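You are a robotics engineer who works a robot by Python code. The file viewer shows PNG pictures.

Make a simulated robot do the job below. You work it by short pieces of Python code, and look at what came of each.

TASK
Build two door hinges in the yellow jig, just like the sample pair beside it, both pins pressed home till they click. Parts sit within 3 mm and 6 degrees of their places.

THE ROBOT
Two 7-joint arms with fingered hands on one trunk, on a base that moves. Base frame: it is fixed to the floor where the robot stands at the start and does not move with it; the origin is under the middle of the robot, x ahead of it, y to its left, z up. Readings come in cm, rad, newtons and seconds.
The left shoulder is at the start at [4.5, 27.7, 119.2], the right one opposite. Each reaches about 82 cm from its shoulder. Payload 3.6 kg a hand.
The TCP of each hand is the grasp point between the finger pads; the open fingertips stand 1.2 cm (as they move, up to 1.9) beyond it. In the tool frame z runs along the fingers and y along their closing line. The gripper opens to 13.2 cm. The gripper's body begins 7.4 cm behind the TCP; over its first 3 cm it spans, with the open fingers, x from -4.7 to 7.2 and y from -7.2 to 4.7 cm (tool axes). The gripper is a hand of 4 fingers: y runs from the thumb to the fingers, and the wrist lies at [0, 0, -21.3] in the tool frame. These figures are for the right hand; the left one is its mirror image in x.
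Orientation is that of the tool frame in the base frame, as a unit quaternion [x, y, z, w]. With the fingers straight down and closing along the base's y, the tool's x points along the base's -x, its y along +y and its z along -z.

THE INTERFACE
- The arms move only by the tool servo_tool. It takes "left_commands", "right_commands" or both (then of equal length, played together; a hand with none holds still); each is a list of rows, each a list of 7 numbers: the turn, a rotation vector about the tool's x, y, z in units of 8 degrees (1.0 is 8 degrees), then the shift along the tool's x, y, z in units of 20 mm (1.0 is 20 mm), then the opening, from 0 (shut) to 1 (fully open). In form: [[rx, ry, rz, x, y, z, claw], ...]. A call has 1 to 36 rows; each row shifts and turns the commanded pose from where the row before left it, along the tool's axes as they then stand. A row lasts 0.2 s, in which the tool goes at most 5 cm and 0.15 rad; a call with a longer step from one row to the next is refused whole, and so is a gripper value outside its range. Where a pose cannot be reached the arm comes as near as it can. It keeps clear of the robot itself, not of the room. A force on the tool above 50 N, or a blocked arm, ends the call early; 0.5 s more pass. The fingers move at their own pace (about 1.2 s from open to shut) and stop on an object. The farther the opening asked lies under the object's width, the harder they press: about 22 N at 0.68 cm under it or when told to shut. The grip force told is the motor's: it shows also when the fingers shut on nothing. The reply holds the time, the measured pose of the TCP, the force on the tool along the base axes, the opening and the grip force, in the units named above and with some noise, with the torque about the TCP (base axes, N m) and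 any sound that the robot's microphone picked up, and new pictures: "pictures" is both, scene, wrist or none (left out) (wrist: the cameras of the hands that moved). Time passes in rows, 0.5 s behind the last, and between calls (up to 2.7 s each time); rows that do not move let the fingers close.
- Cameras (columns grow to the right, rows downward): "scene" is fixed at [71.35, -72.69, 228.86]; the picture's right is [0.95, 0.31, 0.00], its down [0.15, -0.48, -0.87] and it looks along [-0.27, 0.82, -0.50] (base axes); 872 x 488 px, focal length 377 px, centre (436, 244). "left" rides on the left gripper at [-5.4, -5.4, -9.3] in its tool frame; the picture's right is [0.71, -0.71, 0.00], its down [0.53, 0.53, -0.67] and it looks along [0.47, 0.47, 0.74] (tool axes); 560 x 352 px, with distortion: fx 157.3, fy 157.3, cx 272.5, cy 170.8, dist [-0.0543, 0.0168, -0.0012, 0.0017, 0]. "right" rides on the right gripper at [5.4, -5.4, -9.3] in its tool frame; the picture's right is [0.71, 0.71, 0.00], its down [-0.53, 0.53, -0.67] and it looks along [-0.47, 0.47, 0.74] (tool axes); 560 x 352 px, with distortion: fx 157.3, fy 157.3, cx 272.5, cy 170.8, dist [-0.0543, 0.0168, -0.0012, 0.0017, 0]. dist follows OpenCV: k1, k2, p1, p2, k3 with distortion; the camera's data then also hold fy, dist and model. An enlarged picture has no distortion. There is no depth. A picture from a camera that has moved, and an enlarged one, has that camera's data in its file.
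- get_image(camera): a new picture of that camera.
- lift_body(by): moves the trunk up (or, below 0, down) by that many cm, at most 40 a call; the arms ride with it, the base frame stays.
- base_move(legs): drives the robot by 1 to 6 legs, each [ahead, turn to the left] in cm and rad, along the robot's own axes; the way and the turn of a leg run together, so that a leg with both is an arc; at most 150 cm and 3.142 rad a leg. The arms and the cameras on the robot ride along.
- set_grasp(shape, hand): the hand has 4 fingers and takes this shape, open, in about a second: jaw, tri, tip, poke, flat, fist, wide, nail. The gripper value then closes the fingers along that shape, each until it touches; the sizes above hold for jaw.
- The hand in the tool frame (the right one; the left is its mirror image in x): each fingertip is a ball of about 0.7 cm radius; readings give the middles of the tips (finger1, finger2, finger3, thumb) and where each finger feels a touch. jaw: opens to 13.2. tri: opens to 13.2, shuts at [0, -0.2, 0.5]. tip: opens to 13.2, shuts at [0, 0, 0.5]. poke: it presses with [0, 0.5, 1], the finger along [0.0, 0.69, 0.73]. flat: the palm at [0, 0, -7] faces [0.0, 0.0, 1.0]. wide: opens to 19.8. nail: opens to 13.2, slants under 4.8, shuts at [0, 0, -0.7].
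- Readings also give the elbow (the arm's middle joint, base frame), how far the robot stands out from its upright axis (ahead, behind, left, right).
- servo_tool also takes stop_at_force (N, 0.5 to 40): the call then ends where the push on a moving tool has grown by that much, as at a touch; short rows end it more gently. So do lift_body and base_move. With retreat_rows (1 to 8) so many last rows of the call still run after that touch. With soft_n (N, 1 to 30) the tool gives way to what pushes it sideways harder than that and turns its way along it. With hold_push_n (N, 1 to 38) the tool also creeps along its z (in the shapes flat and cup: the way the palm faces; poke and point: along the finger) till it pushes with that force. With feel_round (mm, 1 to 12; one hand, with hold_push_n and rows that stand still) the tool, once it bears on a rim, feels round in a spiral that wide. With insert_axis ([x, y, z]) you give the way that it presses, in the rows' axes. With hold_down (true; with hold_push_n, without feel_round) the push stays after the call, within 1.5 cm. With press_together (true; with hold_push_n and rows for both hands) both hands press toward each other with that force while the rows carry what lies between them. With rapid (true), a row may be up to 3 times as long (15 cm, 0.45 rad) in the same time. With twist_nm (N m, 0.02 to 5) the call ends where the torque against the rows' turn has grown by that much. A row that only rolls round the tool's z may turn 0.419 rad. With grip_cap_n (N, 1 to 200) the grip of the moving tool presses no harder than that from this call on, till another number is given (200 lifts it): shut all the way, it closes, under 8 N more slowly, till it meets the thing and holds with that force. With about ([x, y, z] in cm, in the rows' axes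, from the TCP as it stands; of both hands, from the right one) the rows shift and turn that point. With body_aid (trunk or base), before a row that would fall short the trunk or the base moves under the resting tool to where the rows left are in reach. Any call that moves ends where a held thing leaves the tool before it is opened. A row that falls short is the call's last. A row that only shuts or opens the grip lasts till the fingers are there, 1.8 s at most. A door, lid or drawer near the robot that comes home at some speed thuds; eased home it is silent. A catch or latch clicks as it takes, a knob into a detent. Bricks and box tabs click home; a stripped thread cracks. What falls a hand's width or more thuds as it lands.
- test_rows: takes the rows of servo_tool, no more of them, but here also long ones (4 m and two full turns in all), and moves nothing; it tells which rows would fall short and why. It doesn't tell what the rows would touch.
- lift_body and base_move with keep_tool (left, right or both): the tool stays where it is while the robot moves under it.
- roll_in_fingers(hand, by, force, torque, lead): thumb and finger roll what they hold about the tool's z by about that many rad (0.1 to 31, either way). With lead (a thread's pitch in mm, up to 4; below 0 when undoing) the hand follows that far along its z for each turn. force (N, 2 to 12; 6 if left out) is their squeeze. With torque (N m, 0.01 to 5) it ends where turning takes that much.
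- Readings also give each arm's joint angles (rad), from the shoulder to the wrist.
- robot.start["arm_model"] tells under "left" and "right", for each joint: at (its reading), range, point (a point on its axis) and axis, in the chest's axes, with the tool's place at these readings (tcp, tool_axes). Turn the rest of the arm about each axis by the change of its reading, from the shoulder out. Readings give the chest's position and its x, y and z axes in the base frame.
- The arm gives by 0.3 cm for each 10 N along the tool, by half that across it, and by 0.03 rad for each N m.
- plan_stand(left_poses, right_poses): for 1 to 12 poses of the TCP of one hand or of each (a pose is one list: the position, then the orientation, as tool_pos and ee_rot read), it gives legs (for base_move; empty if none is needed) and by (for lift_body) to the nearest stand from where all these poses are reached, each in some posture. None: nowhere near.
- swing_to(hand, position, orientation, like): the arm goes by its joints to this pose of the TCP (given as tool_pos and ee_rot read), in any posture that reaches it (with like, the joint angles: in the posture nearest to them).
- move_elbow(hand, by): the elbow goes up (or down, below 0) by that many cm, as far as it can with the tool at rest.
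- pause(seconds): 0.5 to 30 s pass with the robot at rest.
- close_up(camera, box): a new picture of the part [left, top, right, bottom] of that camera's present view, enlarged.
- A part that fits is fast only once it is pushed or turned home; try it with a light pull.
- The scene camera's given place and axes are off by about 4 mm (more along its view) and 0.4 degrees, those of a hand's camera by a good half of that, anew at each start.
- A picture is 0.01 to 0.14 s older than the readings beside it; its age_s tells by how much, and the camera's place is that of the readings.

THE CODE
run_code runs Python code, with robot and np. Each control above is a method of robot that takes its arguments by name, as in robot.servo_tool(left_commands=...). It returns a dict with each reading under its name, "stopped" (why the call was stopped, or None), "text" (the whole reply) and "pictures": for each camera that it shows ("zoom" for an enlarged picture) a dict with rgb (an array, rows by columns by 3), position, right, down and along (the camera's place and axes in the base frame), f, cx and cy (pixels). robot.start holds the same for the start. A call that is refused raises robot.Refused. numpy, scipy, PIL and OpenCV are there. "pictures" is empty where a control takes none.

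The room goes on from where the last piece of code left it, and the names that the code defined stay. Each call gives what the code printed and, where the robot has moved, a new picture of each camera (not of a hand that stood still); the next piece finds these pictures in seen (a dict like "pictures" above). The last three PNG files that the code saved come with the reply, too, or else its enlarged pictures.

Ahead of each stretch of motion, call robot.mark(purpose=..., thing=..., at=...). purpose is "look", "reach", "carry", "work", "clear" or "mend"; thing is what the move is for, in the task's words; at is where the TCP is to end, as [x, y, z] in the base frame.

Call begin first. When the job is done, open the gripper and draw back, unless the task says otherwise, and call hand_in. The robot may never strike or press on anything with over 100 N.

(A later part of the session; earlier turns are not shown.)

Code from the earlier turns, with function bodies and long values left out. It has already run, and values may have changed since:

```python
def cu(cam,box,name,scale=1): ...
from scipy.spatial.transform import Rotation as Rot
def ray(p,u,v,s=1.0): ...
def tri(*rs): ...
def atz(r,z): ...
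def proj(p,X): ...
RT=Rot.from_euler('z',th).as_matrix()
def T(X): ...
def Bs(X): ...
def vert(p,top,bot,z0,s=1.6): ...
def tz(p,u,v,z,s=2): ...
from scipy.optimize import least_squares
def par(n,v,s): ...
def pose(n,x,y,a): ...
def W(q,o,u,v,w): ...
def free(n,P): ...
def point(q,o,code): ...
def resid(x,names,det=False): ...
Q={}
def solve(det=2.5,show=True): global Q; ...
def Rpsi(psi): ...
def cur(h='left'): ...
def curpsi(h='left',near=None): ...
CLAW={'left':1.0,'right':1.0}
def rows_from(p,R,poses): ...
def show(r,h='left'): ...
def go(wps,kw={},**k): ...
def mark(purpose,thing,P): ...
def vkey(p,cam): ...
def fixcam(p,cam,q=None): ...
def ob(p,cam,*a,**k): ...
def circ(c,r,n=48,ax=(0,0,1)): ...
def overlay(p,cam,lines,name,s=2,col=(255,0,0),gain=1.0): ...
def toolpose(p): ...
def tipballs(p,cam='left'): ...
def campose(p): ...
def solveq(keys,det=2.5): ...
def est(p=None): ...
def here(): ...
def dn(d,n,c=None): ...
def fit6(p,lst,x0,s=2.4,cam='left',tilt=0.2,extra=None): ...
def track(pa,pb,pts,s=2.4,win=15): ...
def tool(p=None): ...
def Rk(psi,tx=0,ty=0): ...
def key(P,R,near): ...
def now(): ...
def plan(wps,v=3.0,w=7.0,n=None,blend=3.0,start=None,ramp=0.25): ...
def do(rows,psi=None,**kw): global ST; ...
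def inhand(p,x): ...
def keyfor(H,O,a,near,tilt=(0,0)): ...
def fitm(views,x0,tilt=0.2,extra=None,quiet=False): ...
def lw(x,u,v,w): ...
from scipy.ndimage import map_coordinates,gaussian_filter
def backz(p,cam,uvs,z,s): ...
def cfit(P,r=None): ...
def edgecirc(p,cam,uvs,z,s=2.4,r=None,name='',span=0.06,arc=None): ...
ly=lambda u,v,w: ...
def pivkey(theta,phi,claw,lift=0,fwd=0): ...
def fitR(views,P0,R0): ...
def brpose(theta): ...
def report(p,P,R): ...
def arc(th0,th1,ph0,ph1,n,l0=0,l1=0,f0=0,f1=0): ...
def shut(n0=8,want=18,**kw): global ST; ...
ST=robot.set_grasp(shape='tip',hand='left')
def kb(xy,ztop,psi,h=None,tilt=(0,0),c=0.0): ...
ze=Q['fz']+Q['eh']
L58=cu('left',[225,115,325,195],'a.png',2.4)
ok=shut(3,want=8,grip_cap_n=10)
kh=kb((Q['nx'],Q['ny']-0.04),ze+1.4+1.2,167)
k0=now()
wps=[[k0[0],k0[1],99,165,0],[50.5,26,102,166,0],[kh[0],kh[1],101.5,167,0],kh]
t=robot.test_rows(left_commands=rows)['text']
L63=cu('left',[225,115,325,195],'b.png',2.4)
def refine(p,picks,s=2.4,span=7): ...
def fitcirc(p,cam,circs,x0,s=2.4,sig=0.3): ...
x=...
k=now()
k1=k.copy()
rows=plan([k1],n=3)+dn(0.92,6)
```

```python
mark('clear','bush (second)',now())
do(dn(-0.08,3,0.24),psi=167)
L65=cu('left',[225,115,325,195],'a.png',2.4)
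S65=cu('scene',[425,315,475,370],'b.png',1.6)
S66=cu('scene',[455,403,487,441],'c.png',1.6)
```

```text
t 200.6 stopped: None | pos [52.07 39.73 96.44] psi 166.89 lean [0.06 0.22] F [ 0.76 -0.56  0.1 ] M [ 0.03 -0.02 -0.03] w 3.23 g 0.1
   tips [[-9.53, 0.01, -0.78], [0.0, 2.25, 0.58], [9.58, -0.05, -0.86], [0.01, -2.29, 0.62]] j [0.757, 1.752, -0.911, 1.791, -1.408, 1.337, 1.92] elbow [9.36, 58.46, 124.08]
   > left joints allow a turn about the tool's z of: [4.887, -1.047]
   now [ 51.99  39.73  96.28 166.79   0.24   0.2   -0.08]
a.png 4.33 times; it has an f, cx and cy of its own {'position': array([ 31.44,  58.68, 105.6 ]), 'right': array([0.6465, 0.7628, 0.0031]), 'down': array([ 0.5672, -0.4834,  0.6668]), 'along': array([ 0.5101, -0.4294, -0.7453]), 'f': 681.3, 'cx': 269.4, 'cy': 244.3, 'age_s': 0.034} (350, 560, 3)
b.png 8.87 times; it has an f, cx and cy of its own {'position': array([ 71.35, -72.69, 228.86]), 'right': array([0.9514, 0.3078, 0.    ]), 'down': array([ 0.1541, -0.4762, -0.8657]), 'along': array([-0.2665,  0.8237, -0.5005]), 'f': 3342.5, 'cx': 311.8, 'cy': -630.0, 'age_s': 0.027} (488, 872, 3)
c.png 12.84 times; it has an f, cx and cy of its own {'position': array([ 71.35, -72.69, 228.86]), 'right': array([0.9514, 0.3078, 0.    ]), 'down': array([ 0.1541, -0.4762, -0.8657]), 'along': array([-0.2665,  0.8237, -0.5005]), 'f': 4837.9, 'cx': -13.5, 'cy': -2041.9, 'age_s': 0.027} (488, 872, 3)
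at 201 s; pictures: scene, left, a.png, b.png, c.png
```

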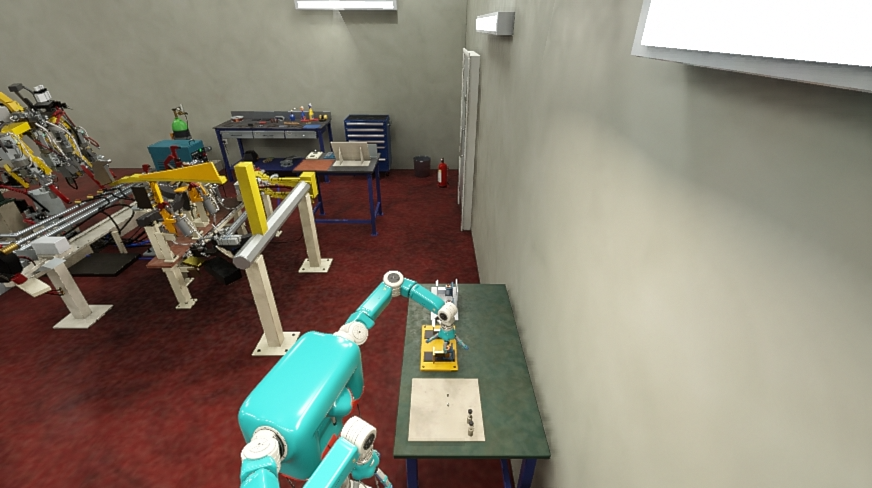

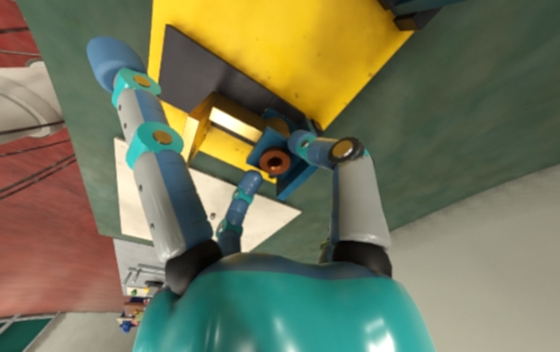

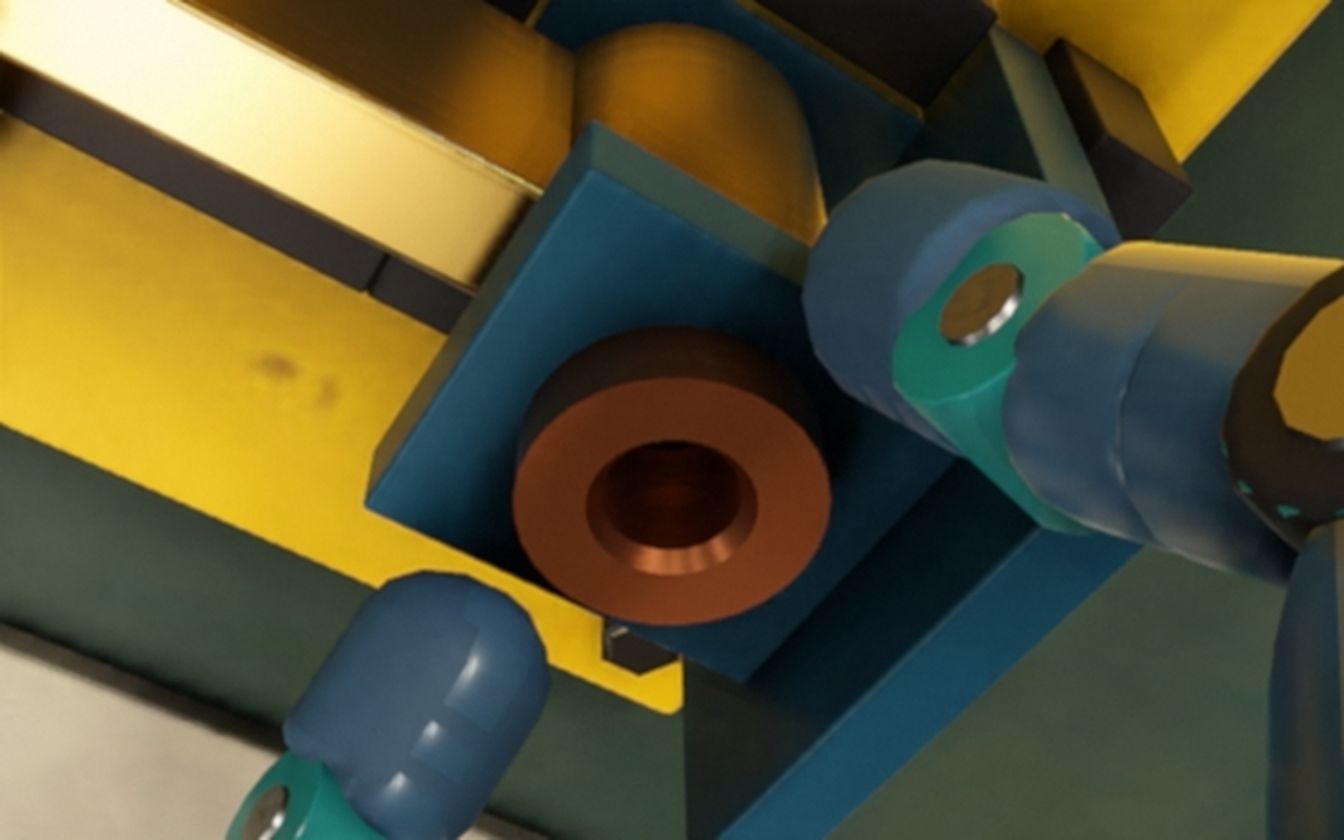

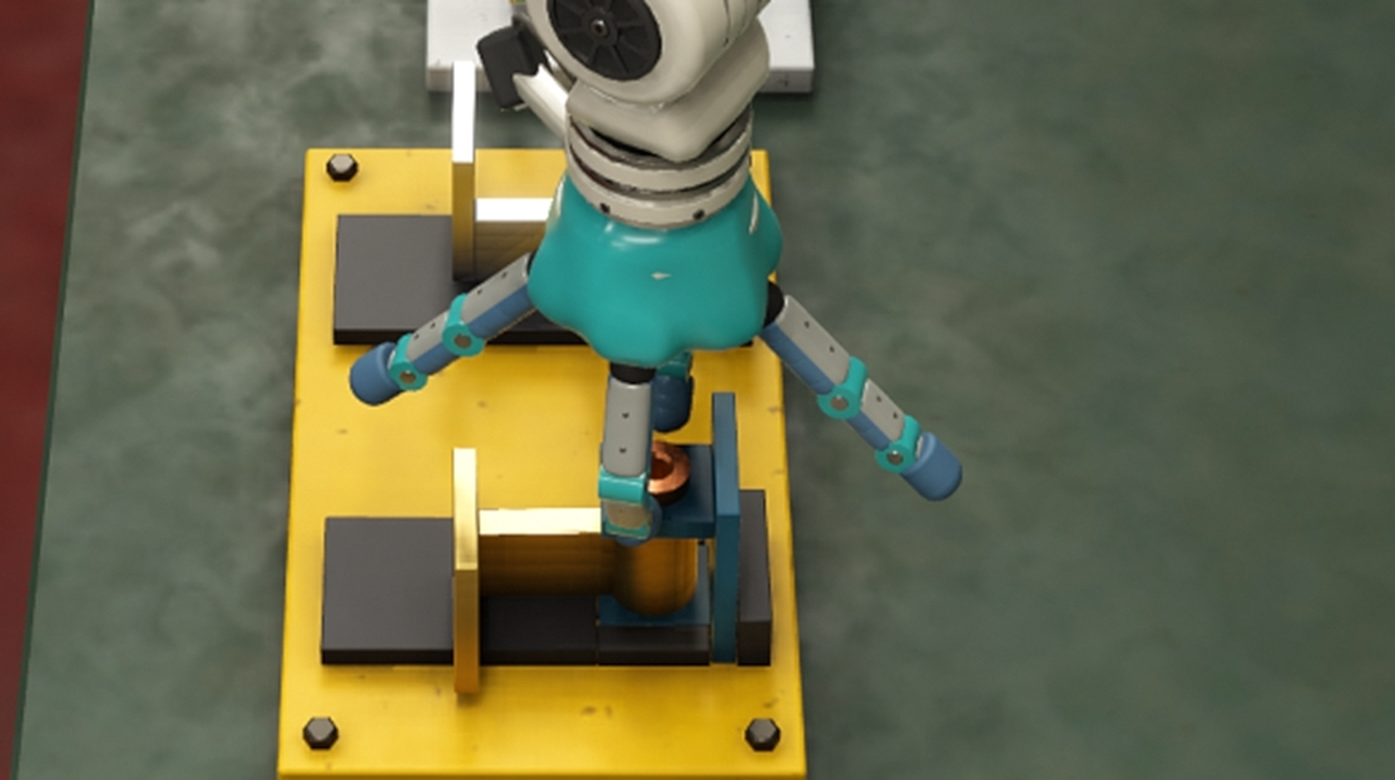

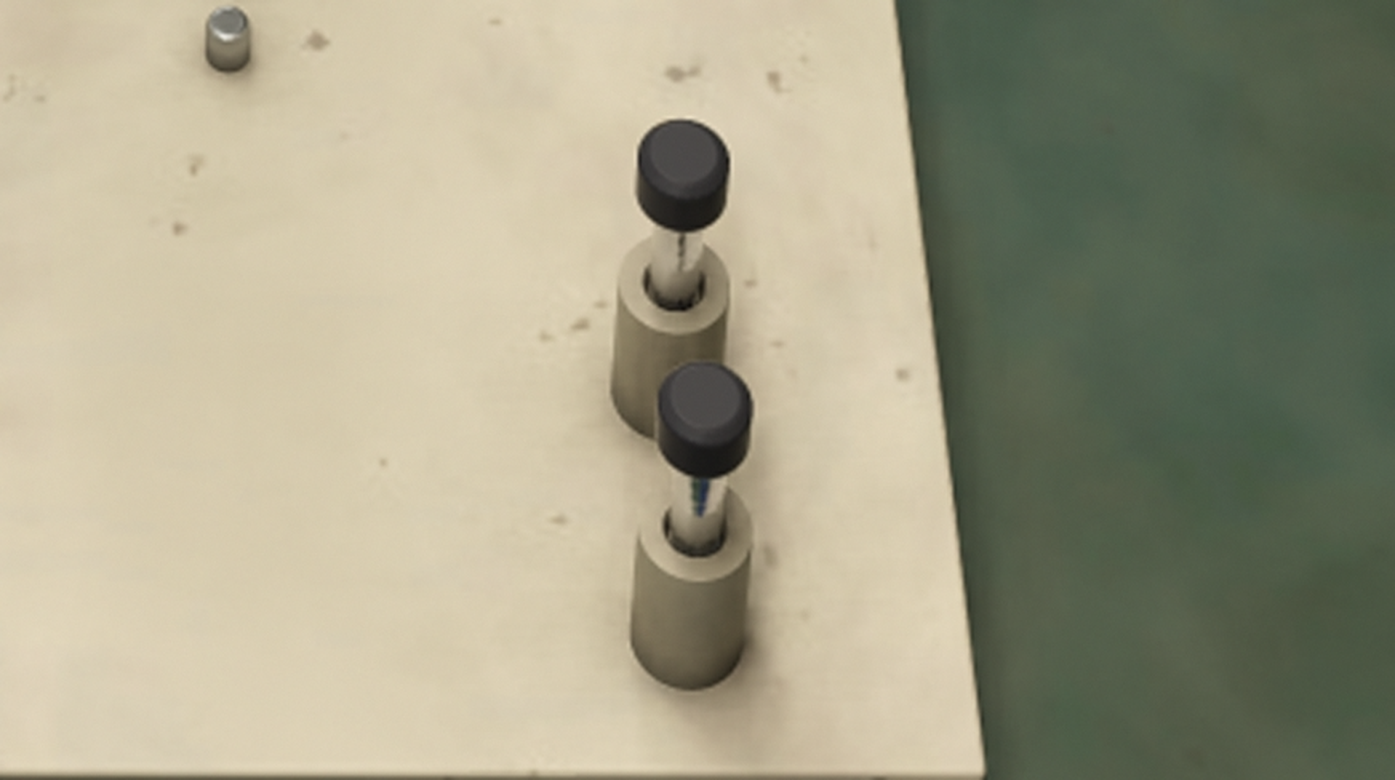

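```python
x=fitm([(L65,'left',2.4,2,[('(-ef,-ew,eh)',366,508),('(-ef,ew,eh)',592,168),('(-ef,ew,eh-et)',594,121),('(eb,-ew,eh)',746,682)])],[Q['nx'],Q['ny'],Q['nz'],0],tilt=0.002)
xx=fitcirc(L65,'left',[(1.197,0,refine(L65,[(513,500),(530,450),(582,402),(650,379),(715,380),(790,418),(830,495),(812,558),(760,604),(680,625),(600,612),(540,570)])),(0.655,0,refine(L65,[(587,505),(605,465),(650,443),(710,445),(746,473),(757,508),(732,552),(670,575),(610,552)]))],[52.05,39.6,95.8])
rel=xx[:3]-x[:3]-[0,0,Q['eh']];print('rel',rel)
assert rel[2]<0.9
k0=now();kp=[60.52,5.76,99.3,135,0.24]
wps=[[k0[0],k0[1],101.5,167,0.24],[57,18,102,146,0.24],kp]
rows=plan(wps,v=3.4,blend=3.0)
t=robot.test_rows(left_commands=rows)['text'];print(len(rows),t)
assert 'every row is in reach' in t
mark('reach','pin (first)',[60.52,5.76,95.6])
do(rows,psi=135)
ST=robot.set_grasp(shape='jaw',hand='left');CLAW['left']=1.0;show(ST)
L66=cu('left',[205,70,345,180],'a.png',2.4)
S67=cu('scene',[455,403,487,441],'b.png',1.6)
```

```text
origin [52.017 39.596 89.556] rx,ry,yaw [-0.01  0.01 -0.66] sd [0.02 0.03 0.04] [0.11 0.11 0.2 ] 
  res [-0.4 -0.6 -0.   0.4  0.   0.   0.5  0.1 -0.1  0. ]
centre [52.058 39.618 95.778] rx,ry [-0.4  0.1] sd [0.01 0.02 0.03] [0.4 0.4] rms 0.73
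rel [0.04114534 0.02183268 0.7316746 ]
15 every row is in reach
left fingertips at the last pose, as now bent (base frame): [[47.5, 28.5, 100.2], [54.9, 22.1, 98.9], [64.5, 19.8, 100.3], [57.0, 26.2, 98.8]]
t 204.2 stopped: None | pos [60.72  5.73 99.32] psi 135.11 lean [0.22 0.14] F [0.69 0.2  0.1 ] M [-0.   -0.01 -0.03] w 3.23 g 0.1
   tips [[-9.53, 0.01, -0.78], [0.0, 2.25, 0.58], [9.43, 0.02, -0.85], [0.01, -2.29, 0.62]] j [1.358, 0.801, -1.054, 1.288, -1.665, 1.689, 1.838] elbow [32.76, 41.5, 117.4]
   > left joints allow a turn about the tool's z of: [4.712, -1.222]
   now [ 60.61   5.88  99.27 135.09   0.24  -0.08  -0.02]
t 205.1 stopped: None | pos [60.7   5.69 99.33] psi 135.11 lean [0.22 0.14] F [0.88 0.77 0.7 ] M [ 0.02  0.03 -0.03] w 13.2 g 0.0
   tips [[-7.4, -0.01, 0.48], [-0.03, 7.15, 0.65], [6.98, 0.09, 0.73], [-0.02, -7.17, 0.56]] j [1.358, 0.801, -1.054, 1.288, -1.663, 1.689, 1.838] elbow [32.76, 41.5, 117.4]
a.png 3.10 times; it has an f, cx and cy of its own {'position': array([ 53.49,  31.44, 108.57]), 'right': array([0.9509, 0.3096, 0.0001]), 'down': array([ 0.2299, -0.7066,  0.6692]), 'along': array([ 0.2072, -0.6363, -0.7431]), 'f': 487.5, 'cx': 272.7, 'cy': 320.9, 'age_s': 0.019} (350, 560, 3)
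b.png 12.84 times; it has an f, cx and cy of its own {'position': array([ 71.35, -72.69, 228.86]), 'right': array([0.9514, 0.3078, 0.    ]), 'down': array([ 0.1541, -0.4762, -0.8657]), 'along': array([-0.2665,  0.8237, -0.5005]), 'f': 4837.9, 'cx': -13.5, 'cy': -2041.9, 'age_s': 0.045} (488, 872, 3)
at 205 s; pictures: scene, left, a.png, b.png
```

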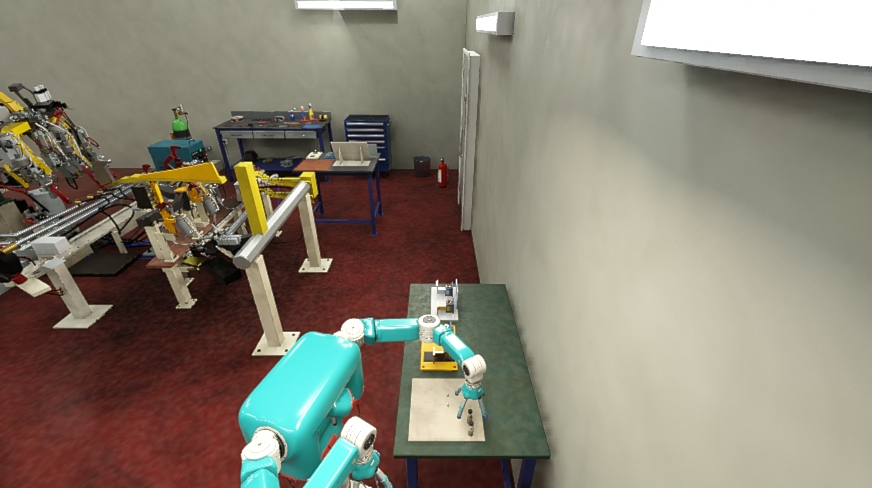

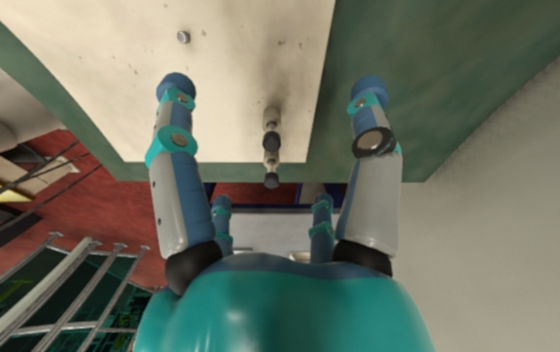

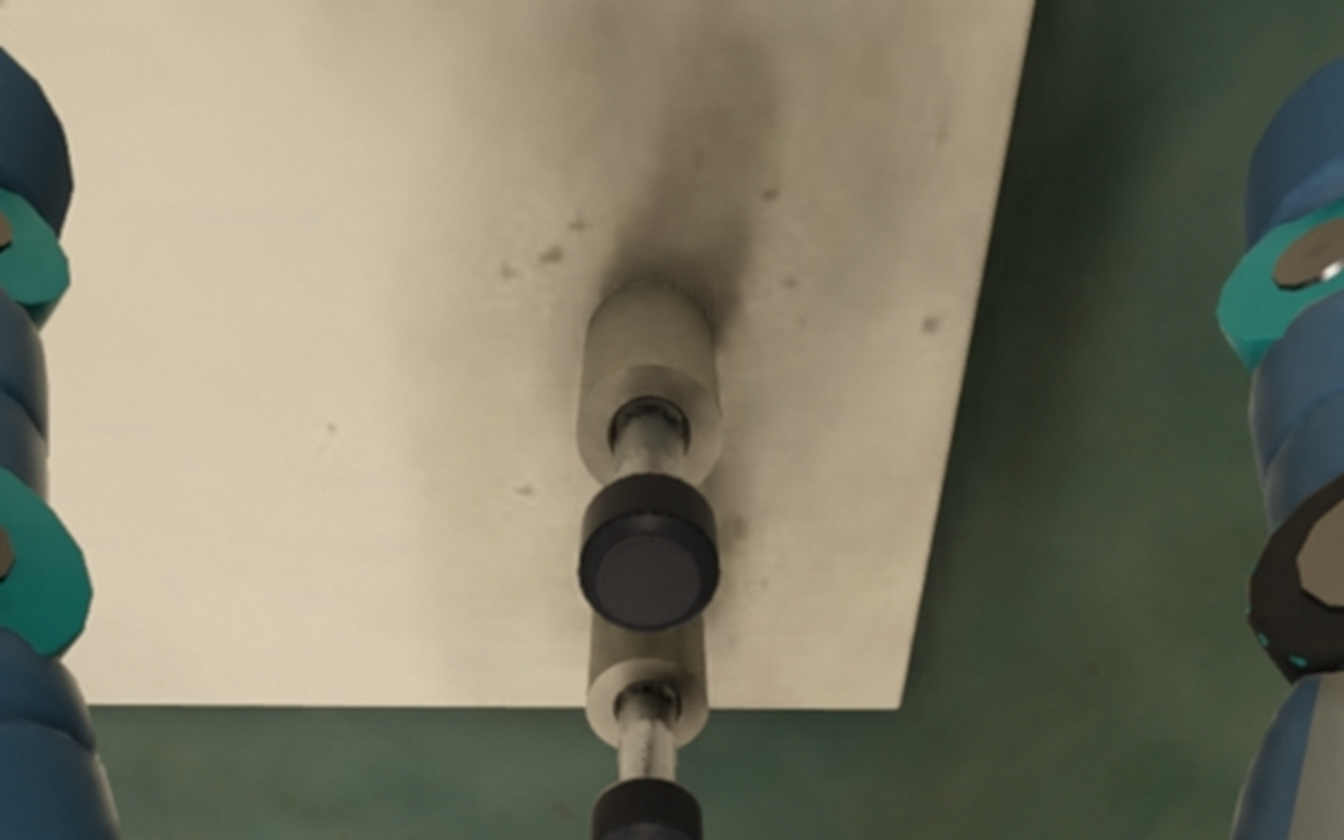

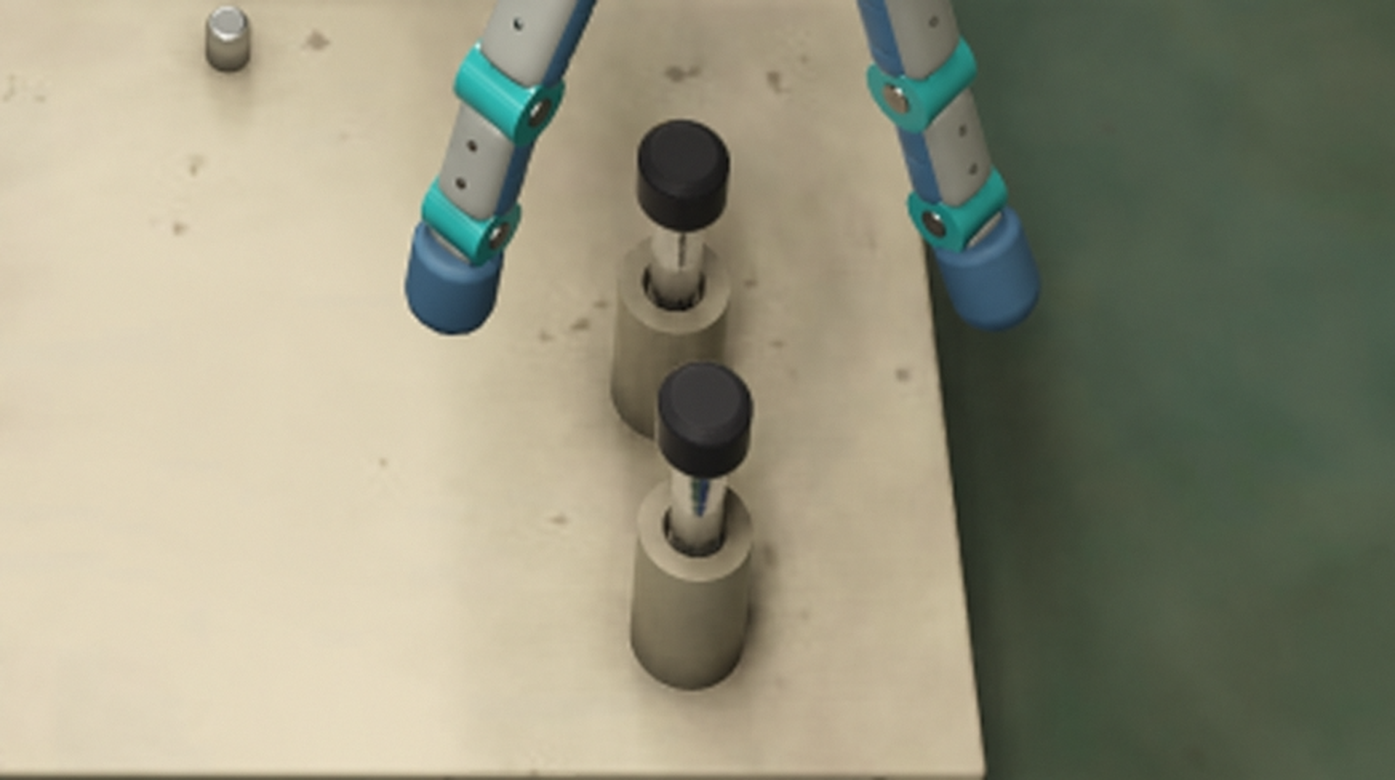

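```python
L67=cu('left',[230,98,316,196],'a.png',2.4)
overlay(L67,'left',[],'a.png',2.4,gain=1.7)
L68=cu('left',[245,118,299,156],'b.png',2.4)
overlay(L68,'left',[],'b.png',2.4,gain=1.9)
overlay(S66,'scene',[],'c.png',1.6,gain=1.6)
```

```text
a.png 3.53 times; it has an f, cx and cy of its own {'position': array([ 53.49,  31.44, 108.57]), 'right': array([0.9509, 0.3096, 0.0001]), 'down': array([ 0.2299, -0.7066,  0.6692]), 'along': array([ 0.2072, -0.6363, -0.7431]), 'f': 555.0, 'cx': 278.4, 'cy': 260.5, 'age_s': 0.019} (350, 560, 3)
b.png 9.11 times; it has an f, cx and cy of its own {'position': array([ 53.49,  31.44, 108.57]), 'right': array([0.9509, 0.3096, 0.0001]), 'down': array([ 0.2299, -0.7066,  0.6692]), 'along': array([ 0.2072, -0.6363, -0.7431]), 'f': 1433.6, 'cx': 285.1, 'cy': 484.5, 'age_s': 0.019} (350, 560, 3)
at 205 s; pictures: a.png, b.png, c.png
```

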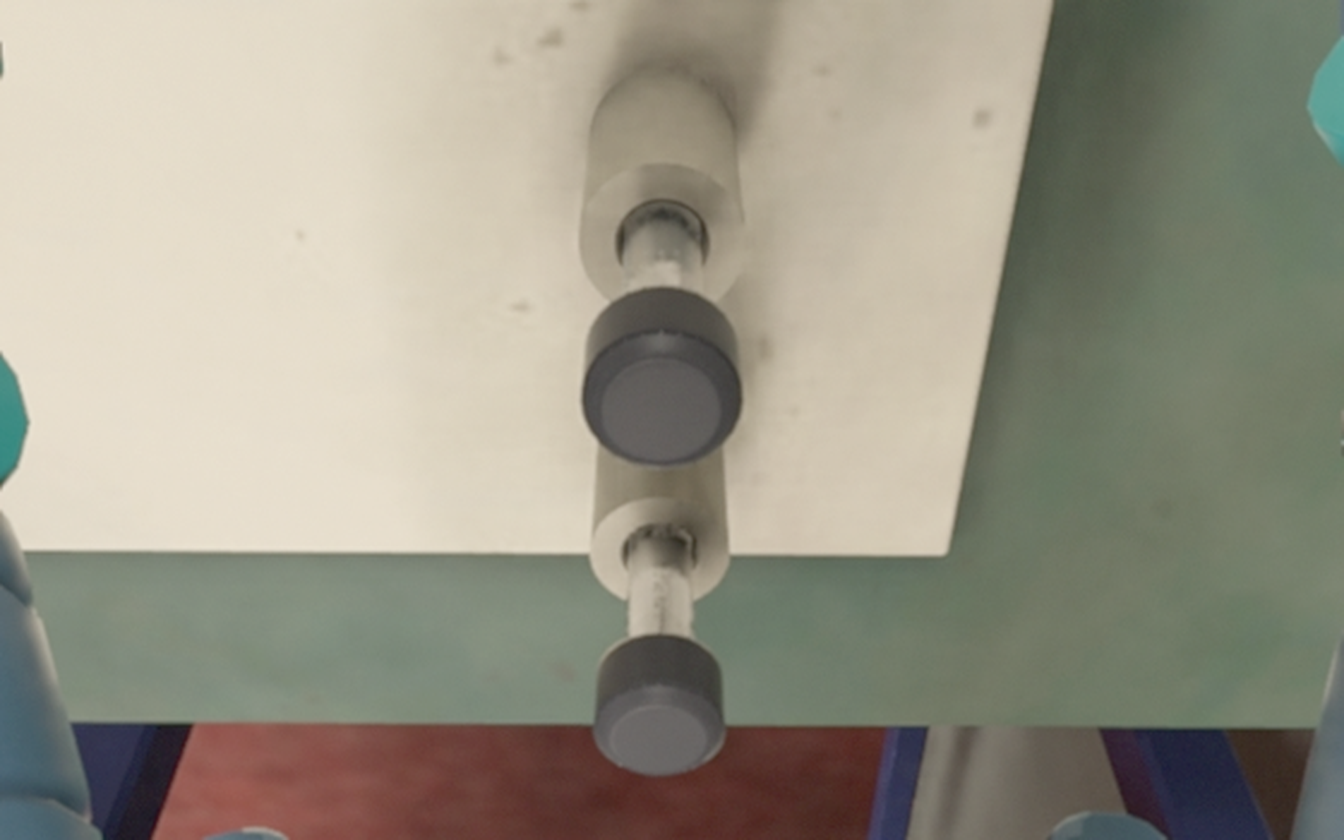

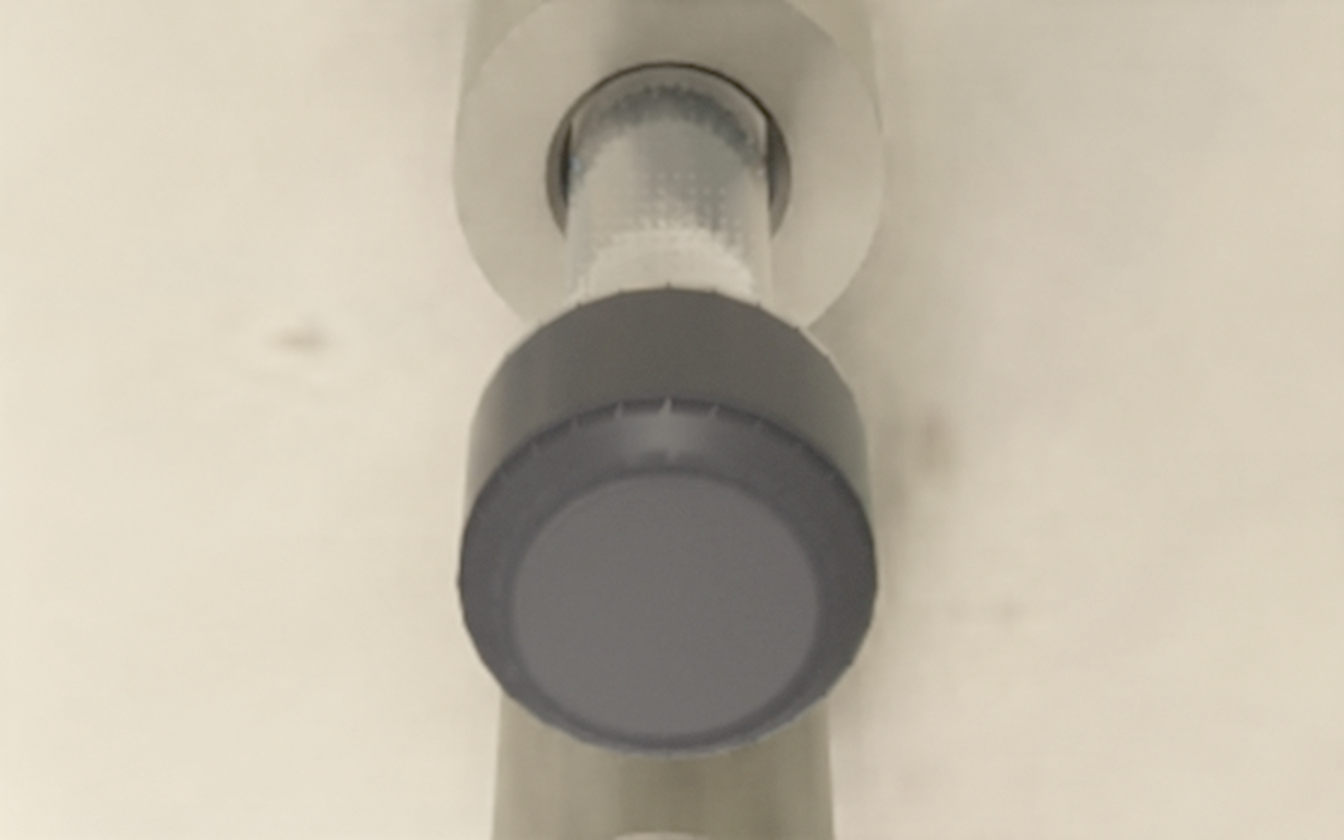

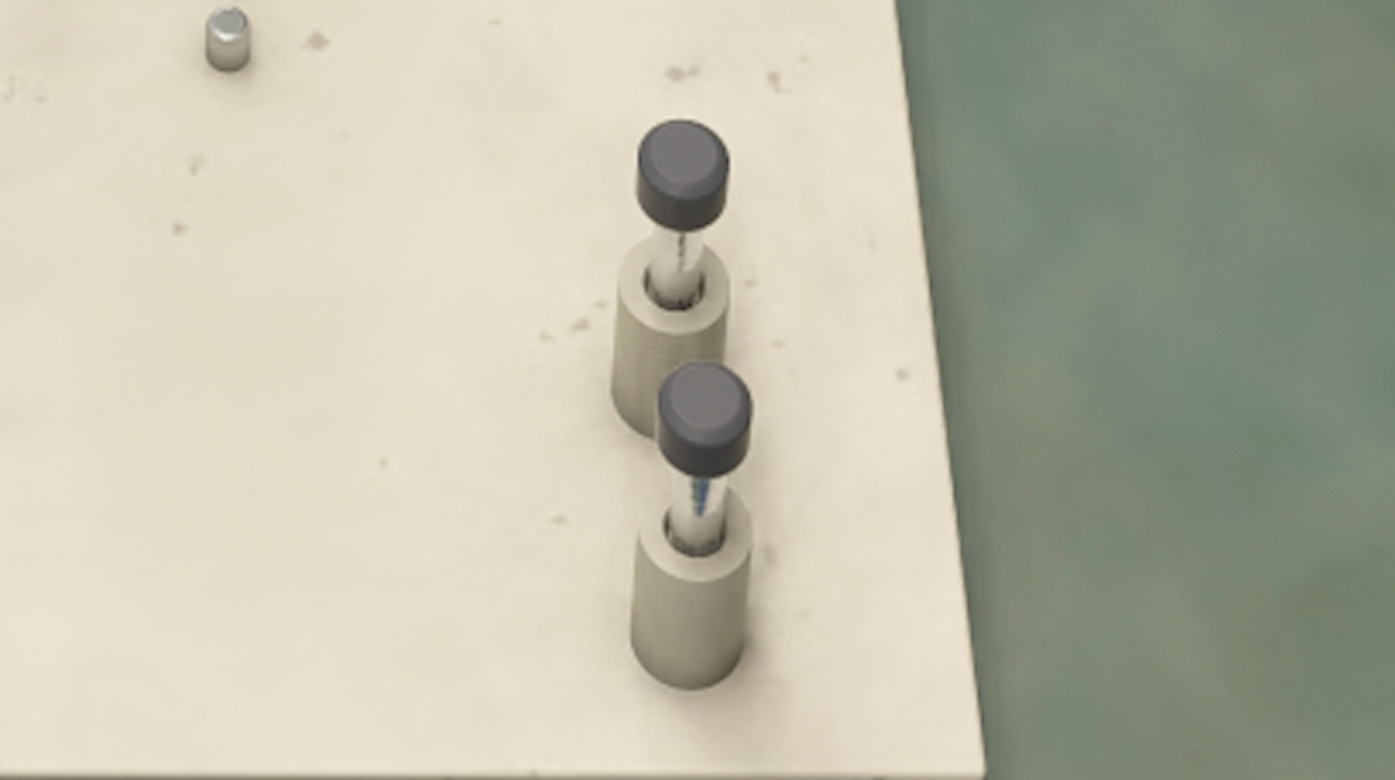

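```python
def tri2(a,b):
    X,e=tri(ray(fixcam(a[0],a[1]),a[2],a[3],a[4]),ray(fixcam(b[0],b[1]),b[2],b[3],b[4]));return X@RT,e
print('p2 top',tri2((L68,'left',666,606,2.4),(S66,'scene',683,155,1.6)))
print('p1 top',tri2((L67,'left',659,737,2.4),(S66,'scene',705,398,1.6)))
print('h2 top',tri2((L68,'left',668,175,2.4),(S66,'scene',673,284,1.6)))
print('h1 top',tri2((L67,'left',659,552,2.4),(S66,'scene',695,530,1.6)))
print('tray spot',tri2((L66,'left',552,256,2.4),(S66,'scene',580,324,1.6)),tri2((L66,'left',930,325,2.4),(S66,'scene',903,375,1.6)))
zp=tri2((L68,'left',666,606,2.4),(S66,'scene',683,155,1.6))[0][2]
c=edgecirc(L68,'left',[(511,605),(545,520),(610,480),(666,472),(740,487),(800,545),(820,606),(790,680),(730,722),(666,733),(590,718),(535,672)],zp,name='top flat')
for dz in (0.15,0.2,0.25,0.3):
    edgecirc(L68,'left',[(459,575),(480,495),(540,440),(600,411),(668,400),(740,411),(810,452),(860,510),(877,585),(850,665),(490,675)],zp-dz,name='shoulder %.2f'%dz)
for dz in (1.0,1.1,1.2,1.3,1.4,1.5):
    edgecirc(L68,'left',[(480,400),(505,358),(540,325),(600,297),(668,287),(740,297),(800,328),(835,365),(855,405)],zp-dz,name='bottom %.2f'%dz)
```

```text
p2 top (array([60.34925505,  5.58475743, 96.        ]), [0.03, 0.03])
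p1 top (array([60.31598343,  0.41393612, 96.        ]), [0.03, 0.03])
h2 top (array([60.34589688,  5.6068645 , 92.04      ]), [0.03, 0.03])
h1 top (array([60.30982713,  0.39490719, 92.02      ]), [0.04, 0.04])
tray spot (array([58.76761018,  7.06340529, 88.73      ]), [0.03, 0.03]) (array([65.0991999 ,  5.93989669, 88.66      ]), [0.05, 0.05])
top flat picks [60.315  5.592  0.649] 0.003 edges [60.312  5.575  0.645] 0.005 60 / 60
shoulder 0.15 picks [60.324  5.593  0.887] 0.005 edges [60.325  5.603  0.894] 0.012 53 / 55
shoulder 0.20 picks [60.323  5.561  0.89 ] 0.005 edges [60.325  5.572  0.897] 0.012 53 / 55
shoulder 0.25 picks [60.323  5.529  0.894] 0.005 edges [60.325  5.54   0.901] 0.013 53 / 55
shoulder 0.30 picks [60.323  5.498  0.897] 0.005 edges [60.325  5.508  0.905] 0.013 53 / 55
bottom 1.00 picks [60.323  5.666  0.882] 0.004 edges [60.322  5.657  0.885] 0.003 45 / 45
bottom 1.10 picks [60.323  5.607  0.888] 0.004 edges [60.321  5.598  0.892] 0.003 45 / 45
bottom 1.20 picks [60.322  5.548  0.895] 0.004 edges [60.321  5.539  0.898] 0.003 45 / 45
bottom 1.30 picks [60.322  5.489  0.902] 0.004 edges [60.321  5.48   0.905] 0.003 45 / 45
bottom 1.40 picks [60.322  5.43   0.908] 0.004 edges [60.321  5.421  0.912] 0.003 45 / 45
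bottom 1.50 picks [60.321  5.371  0.915] 0.004 edges [60.32   5.362  0.918] 0.003 45 / 45
at 205 s; pictures: none, as the robot has not moved
```

```python
hp=np.array([0.03,0.03,0.1])
kg=kb((60.32,5.58),96.0,135,h=hp,c=0.22)
rows=plan([kg],n=7)
for i,r in enumerate(rows): r[6]=max(0.22,1-0.16*(i+1))
do(rows,psi=135,grip_cap_n=200)
L69=cu('left',[235,120,315,190],'a.png',2.4)
overlay(L69,'left',[],'a.png',2.4,gain=1.7)
```

```text
t 207.0 stopped: None | pos [60.39  5.6  96.11] psi 135.11 lean [0.22 0.14] F [ 0.48 -0.15  0.  ] M [ 0.02 -0.01  0.  ] w 3.86 g 5.8
   tips [[-2.35, 0.01, 0.63], [-0.02, 2.25, 0.54], [2.38, -0.09, 0.64], [0.04, -3.0, 0.53]] j [1.311, 0.785, -1.075, 1.3, -1.695, 1.637, 1.85] elbow [32.51, 41.37, 115.89]
   > left joints allow a turn about the tool's z of: [4.712, -1.222]
   now [ 60.36   5.59  96.12 135.05   0.22  -0.02  -0.06]
a.png 4.96 times; it has an f, cx and cy of its own {'position': array([ 53.35,  31.12, 105.42]), 'right': array([0.9511, 0.3086, 0.0011]), 'down': array([ 0.2288, -0.7075,  0.6686]), 'along': array([ 0.2072, -0.6357, -0.7436]), 'f': 780.7, 'cx': 267.6, 'cy': 253.9, 'age_s': 0.019} (350, 560, 3)
at 207 s; pictures: scene, left, a.png
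```

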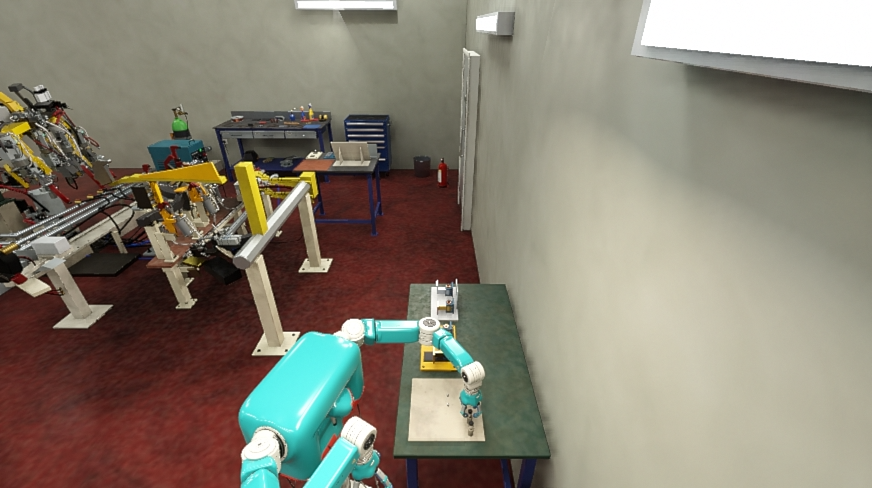

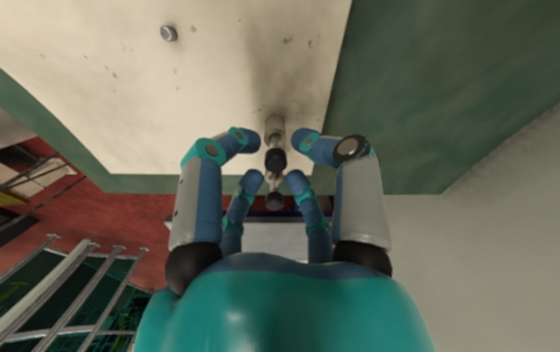

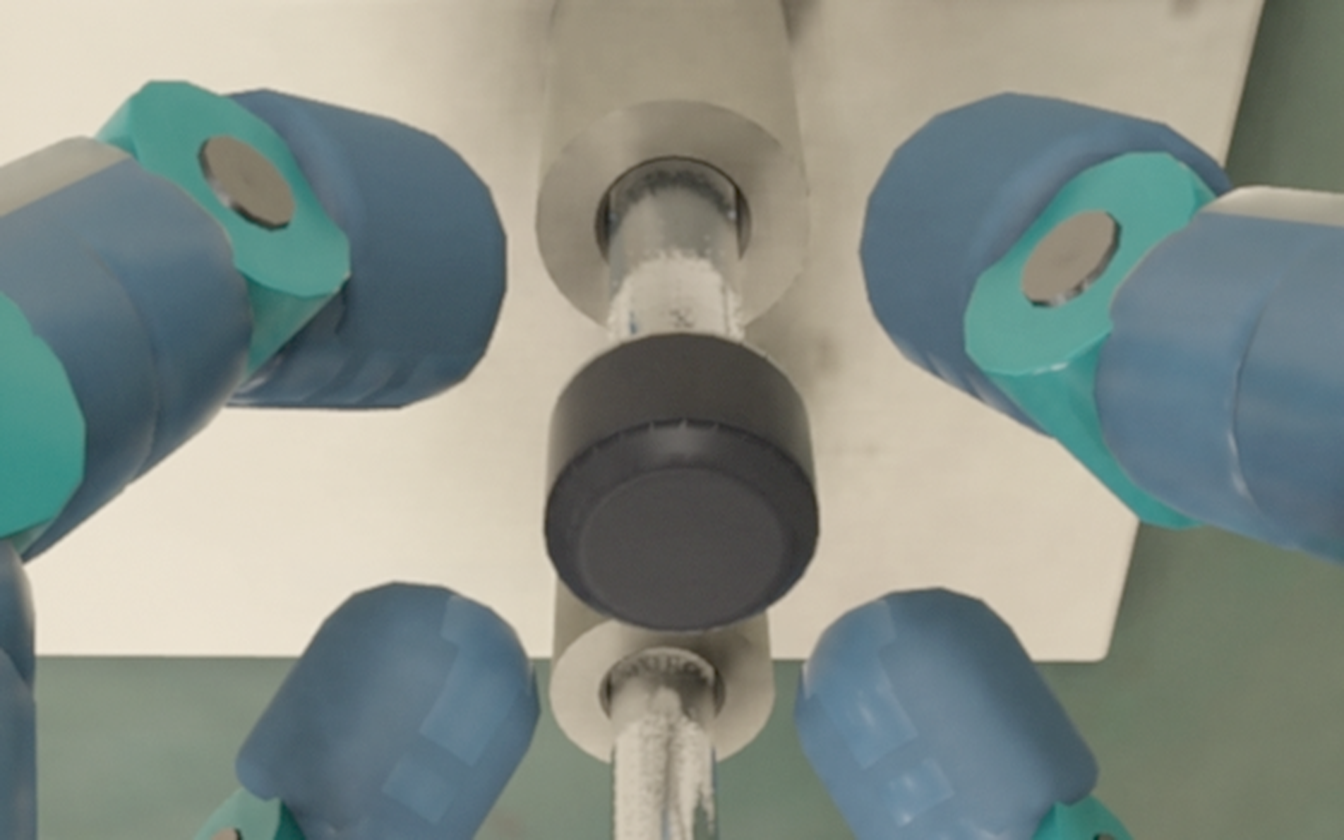

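```python
P,R=tool(L69)
xx=fitcirc(L69,'left',[(0.645,0,refine(L69,[(579,550),(600,500),(640,474),(683,467),(730,475),(770,503),(786,550),(765,595),(725,615),(683,621),(640,615),(600,593)],span=4)),
 (0.893,-0.19,refine(L69,[(545,525),(565,470),(615,435),(683,420),(750,435),(800,470),(820,528),(800,585)],span=5)),
 (0.893,-1.13,refine(L69,[(565,388),(600,355),(640,338),(683,333),(730,340),(765,358),(795,390)],span=5))],P-[0,0,0.1],sig=0.01)
print('in hand',R.inv().apply(xx[:3]-P),P)
print(tri2((L69,'left',683,546,2.4),(S66,'scene',683,155,1.6)),tri2((L69,'left',683,546,2.4),(L68,'left',666,606,2.4)))
```

```text
centre [60.41   5.621 96.104] rx,ry [ 0.  -0.1] sd [0.   0.01 0.02] [0.2 0.3] rms 1.4
in hand [ 0.01586592 -0.06000682  0.01812455] [60.3560055   5.58971729 96.12249482]
(array([60.39990551,  5.57888114, 96.01      ]), [0.02, 0.02]) (array([60.36968204,  5.77784481, 96.26      ]), [0.05, 0.05])
at 207 s; pictures: none, as the robot has not moved
```

```python
ok=shut(3,want=18)
print(ok,now())
L70=cu('left',[235,120,315,190],'a.png',2.4)
overlay(L70,'left',[],'a.png',2.4,gain=1.7)
```

```text
t 209.1 stopped: None | pos [60.29  5.66 96.01] psi 135.11 lean [0.22 0.14] F [ 0.86  2.35 -0.2 ] M [ 0.06  0.01 -0.03] w 1.84 g 22.1
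   tips [[-1.11, -0.1, 0.17], [0.01, 1.48, 0.35], [1.28, -0.03, 0.24], [-0.04, -1.02, 0.44]] j [1.309, 0.785, -1.075, 1.3, -1.695, 1.637, 1.848] elbow [32.59, 41.36, 116.08]
   > left_mean force: [0.34, 0.94, 0.0]
   > left_touch: [[-0.87, 0.1, 0.18], [0.1, 1.07, 0.31], [0.98, 0.13, 0.35], [0.1, -0.67, 0.42]]
   > right_mean force: [-0.02, -0.03, 0.07]
   > left joints allow a turn about the tool's z of: [4.712, -1.222]
True [ 60.40977215   5.59052475  95.98704354 135.03844448   0.           0.02246653  -0.09342955]
a.png 4.96 times; it has an f, cx and cy of its own {'position': array([ 53.4 ,  31.13, 105.29]), 'right': array([0.9512, 0.3085, 0.0016]), 'down': array([ 0.2284, -0.7081,  0.668 ]), 'along': array([ 0.2072, -0.6351, -0.744 ]), 'f': 780.7, 'cx': 267.6, 'cy': 253.9, 'age_s': 0.036} (350, 560, 3)
at 209 s; pictures: scene, left, a.png
```

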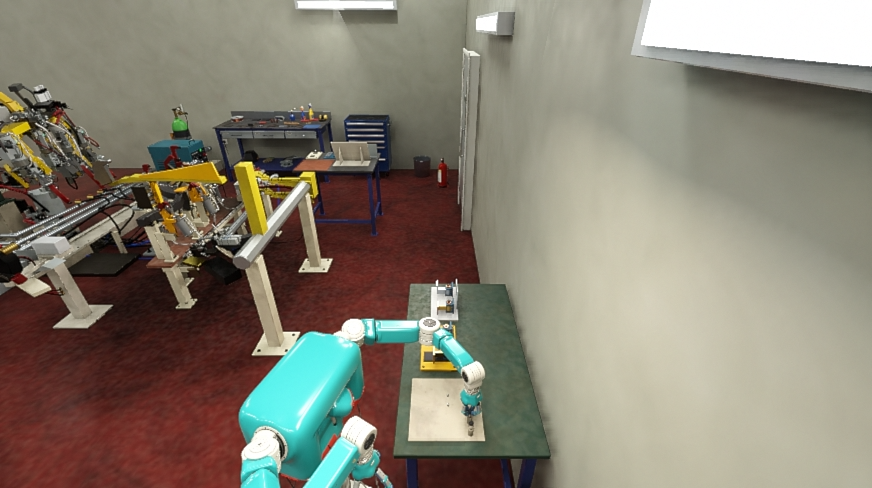

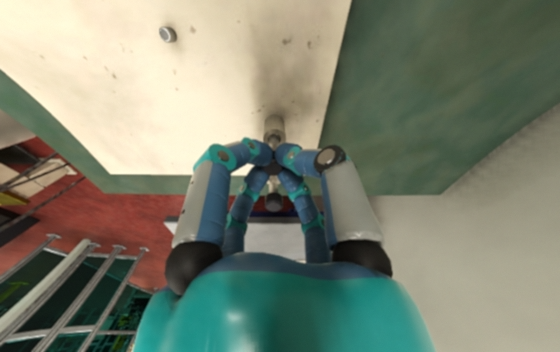

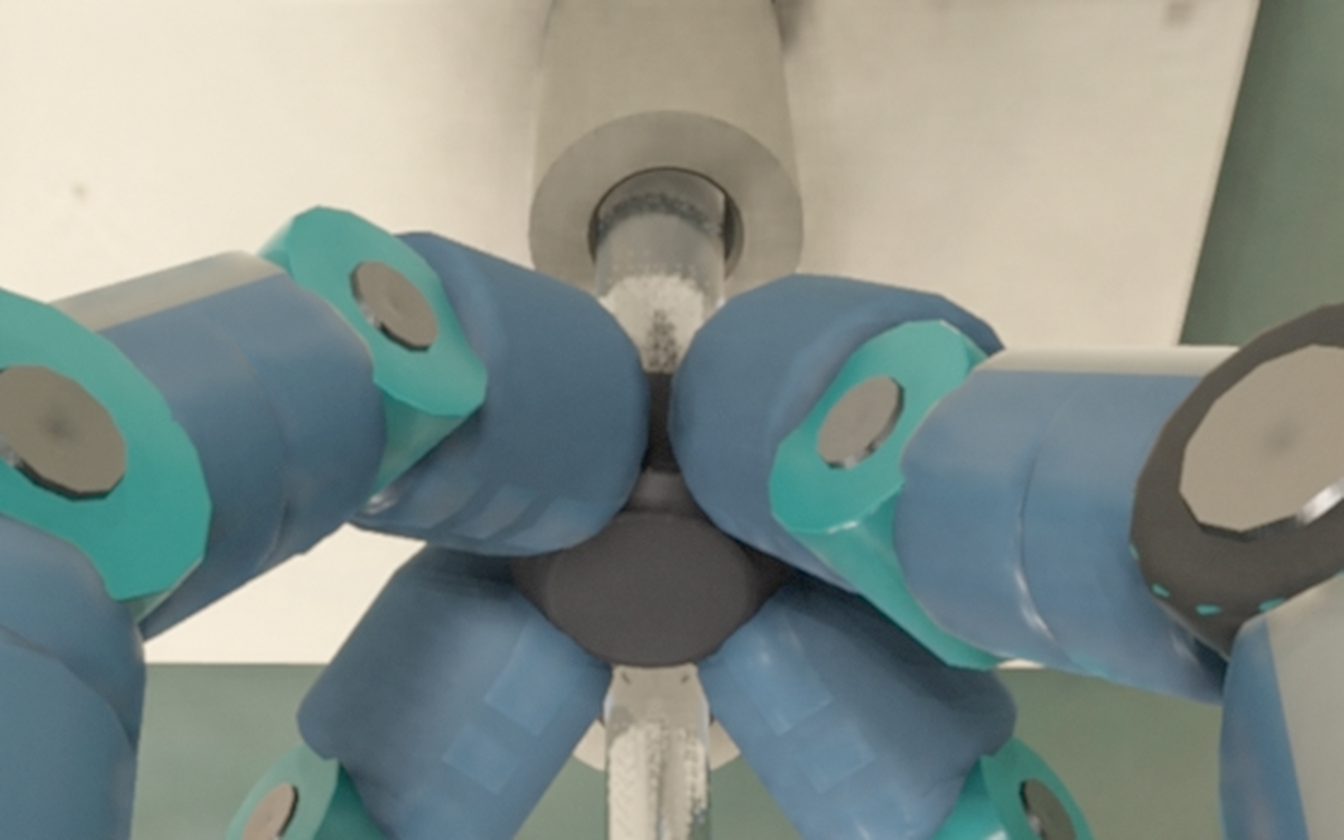

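```python
mark('carry','pin (first) to the far hinge',[Q['fx'],Q['fy'],97.0])
k=now();k1=k.copy();k1[2]+=2.5;k1[1]+=0.04
do(plan([k1],n=4),psi=135)
L71=cu('left',[235,100,315,180],'a.png',2.4)
overlay(L71,'left',[],'a.png',2.4,gain=1.5)
S71=cu('scene',[455,398,487,436],'b.png',1.6)
```

```text
t 210.3 stopped: None | pos [60.38  5.64 98.79] psi 135.11 lean [0.22 0.14] F [-0.34 -0.41 -0.8 ] M [ 0.    0.04 -0.02] w 1.86 g 22.2
   tips [[-1.11, -0.1, 0.17], [0.01, 1.48, 0.35], [1.28, -0.03, 0.24], [-0.03, -0.97, 0.26]] j [1.347, 0.799, -1.058, 1.304, -1.669, 1.679, 1.852] elbow [32.49, 41.57, 117.48]
   > left_touch: [[-0.81, 0.07, 0.14], [0.09, 1.05, 0.33], [0.98, 0.07, 0.33], [0.06, -0.61, 0.36]]
   > left joints allow a turn about the tool's z of: [4.712, -1.047]
   now [ 60.38   5.66  98.76 135.05   0.    -0.01  -0.03]
a.png 4.33 times; it has an f, cx and cy of its own {'position': array([ 53.36,  31.19, 108.06]), 'right': array([0.9512, 0.3086, 0.0005]), 'down': array([ 0.2291, -0.7075,  0.6685]), 'along': array([ 0.2067, -0.6357, -0.7438]), 'f': 680.5, 'cx': 269.4, 'cy': 309.9, 'age_s': 0.02} (350, 560, 3)
b.png 12.84 times; it has an f, cx and cy of its own {'position': array([ 71.35, -72.69, 228.86]), 'right': array([0.9514, 0.3078, 0.    ]), 'down': array([ 0.1541, -0.4762, -0.8657]), 'along': array([-0.2665,  0.8237, -0.5005]), 'f': 4837.9, 'cx': -13.5, 'cy': -1977.7, 'age_s': 0.046} (488, 872, 3)
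at 210 s; pictures: scene, left, a.png, b.png
```

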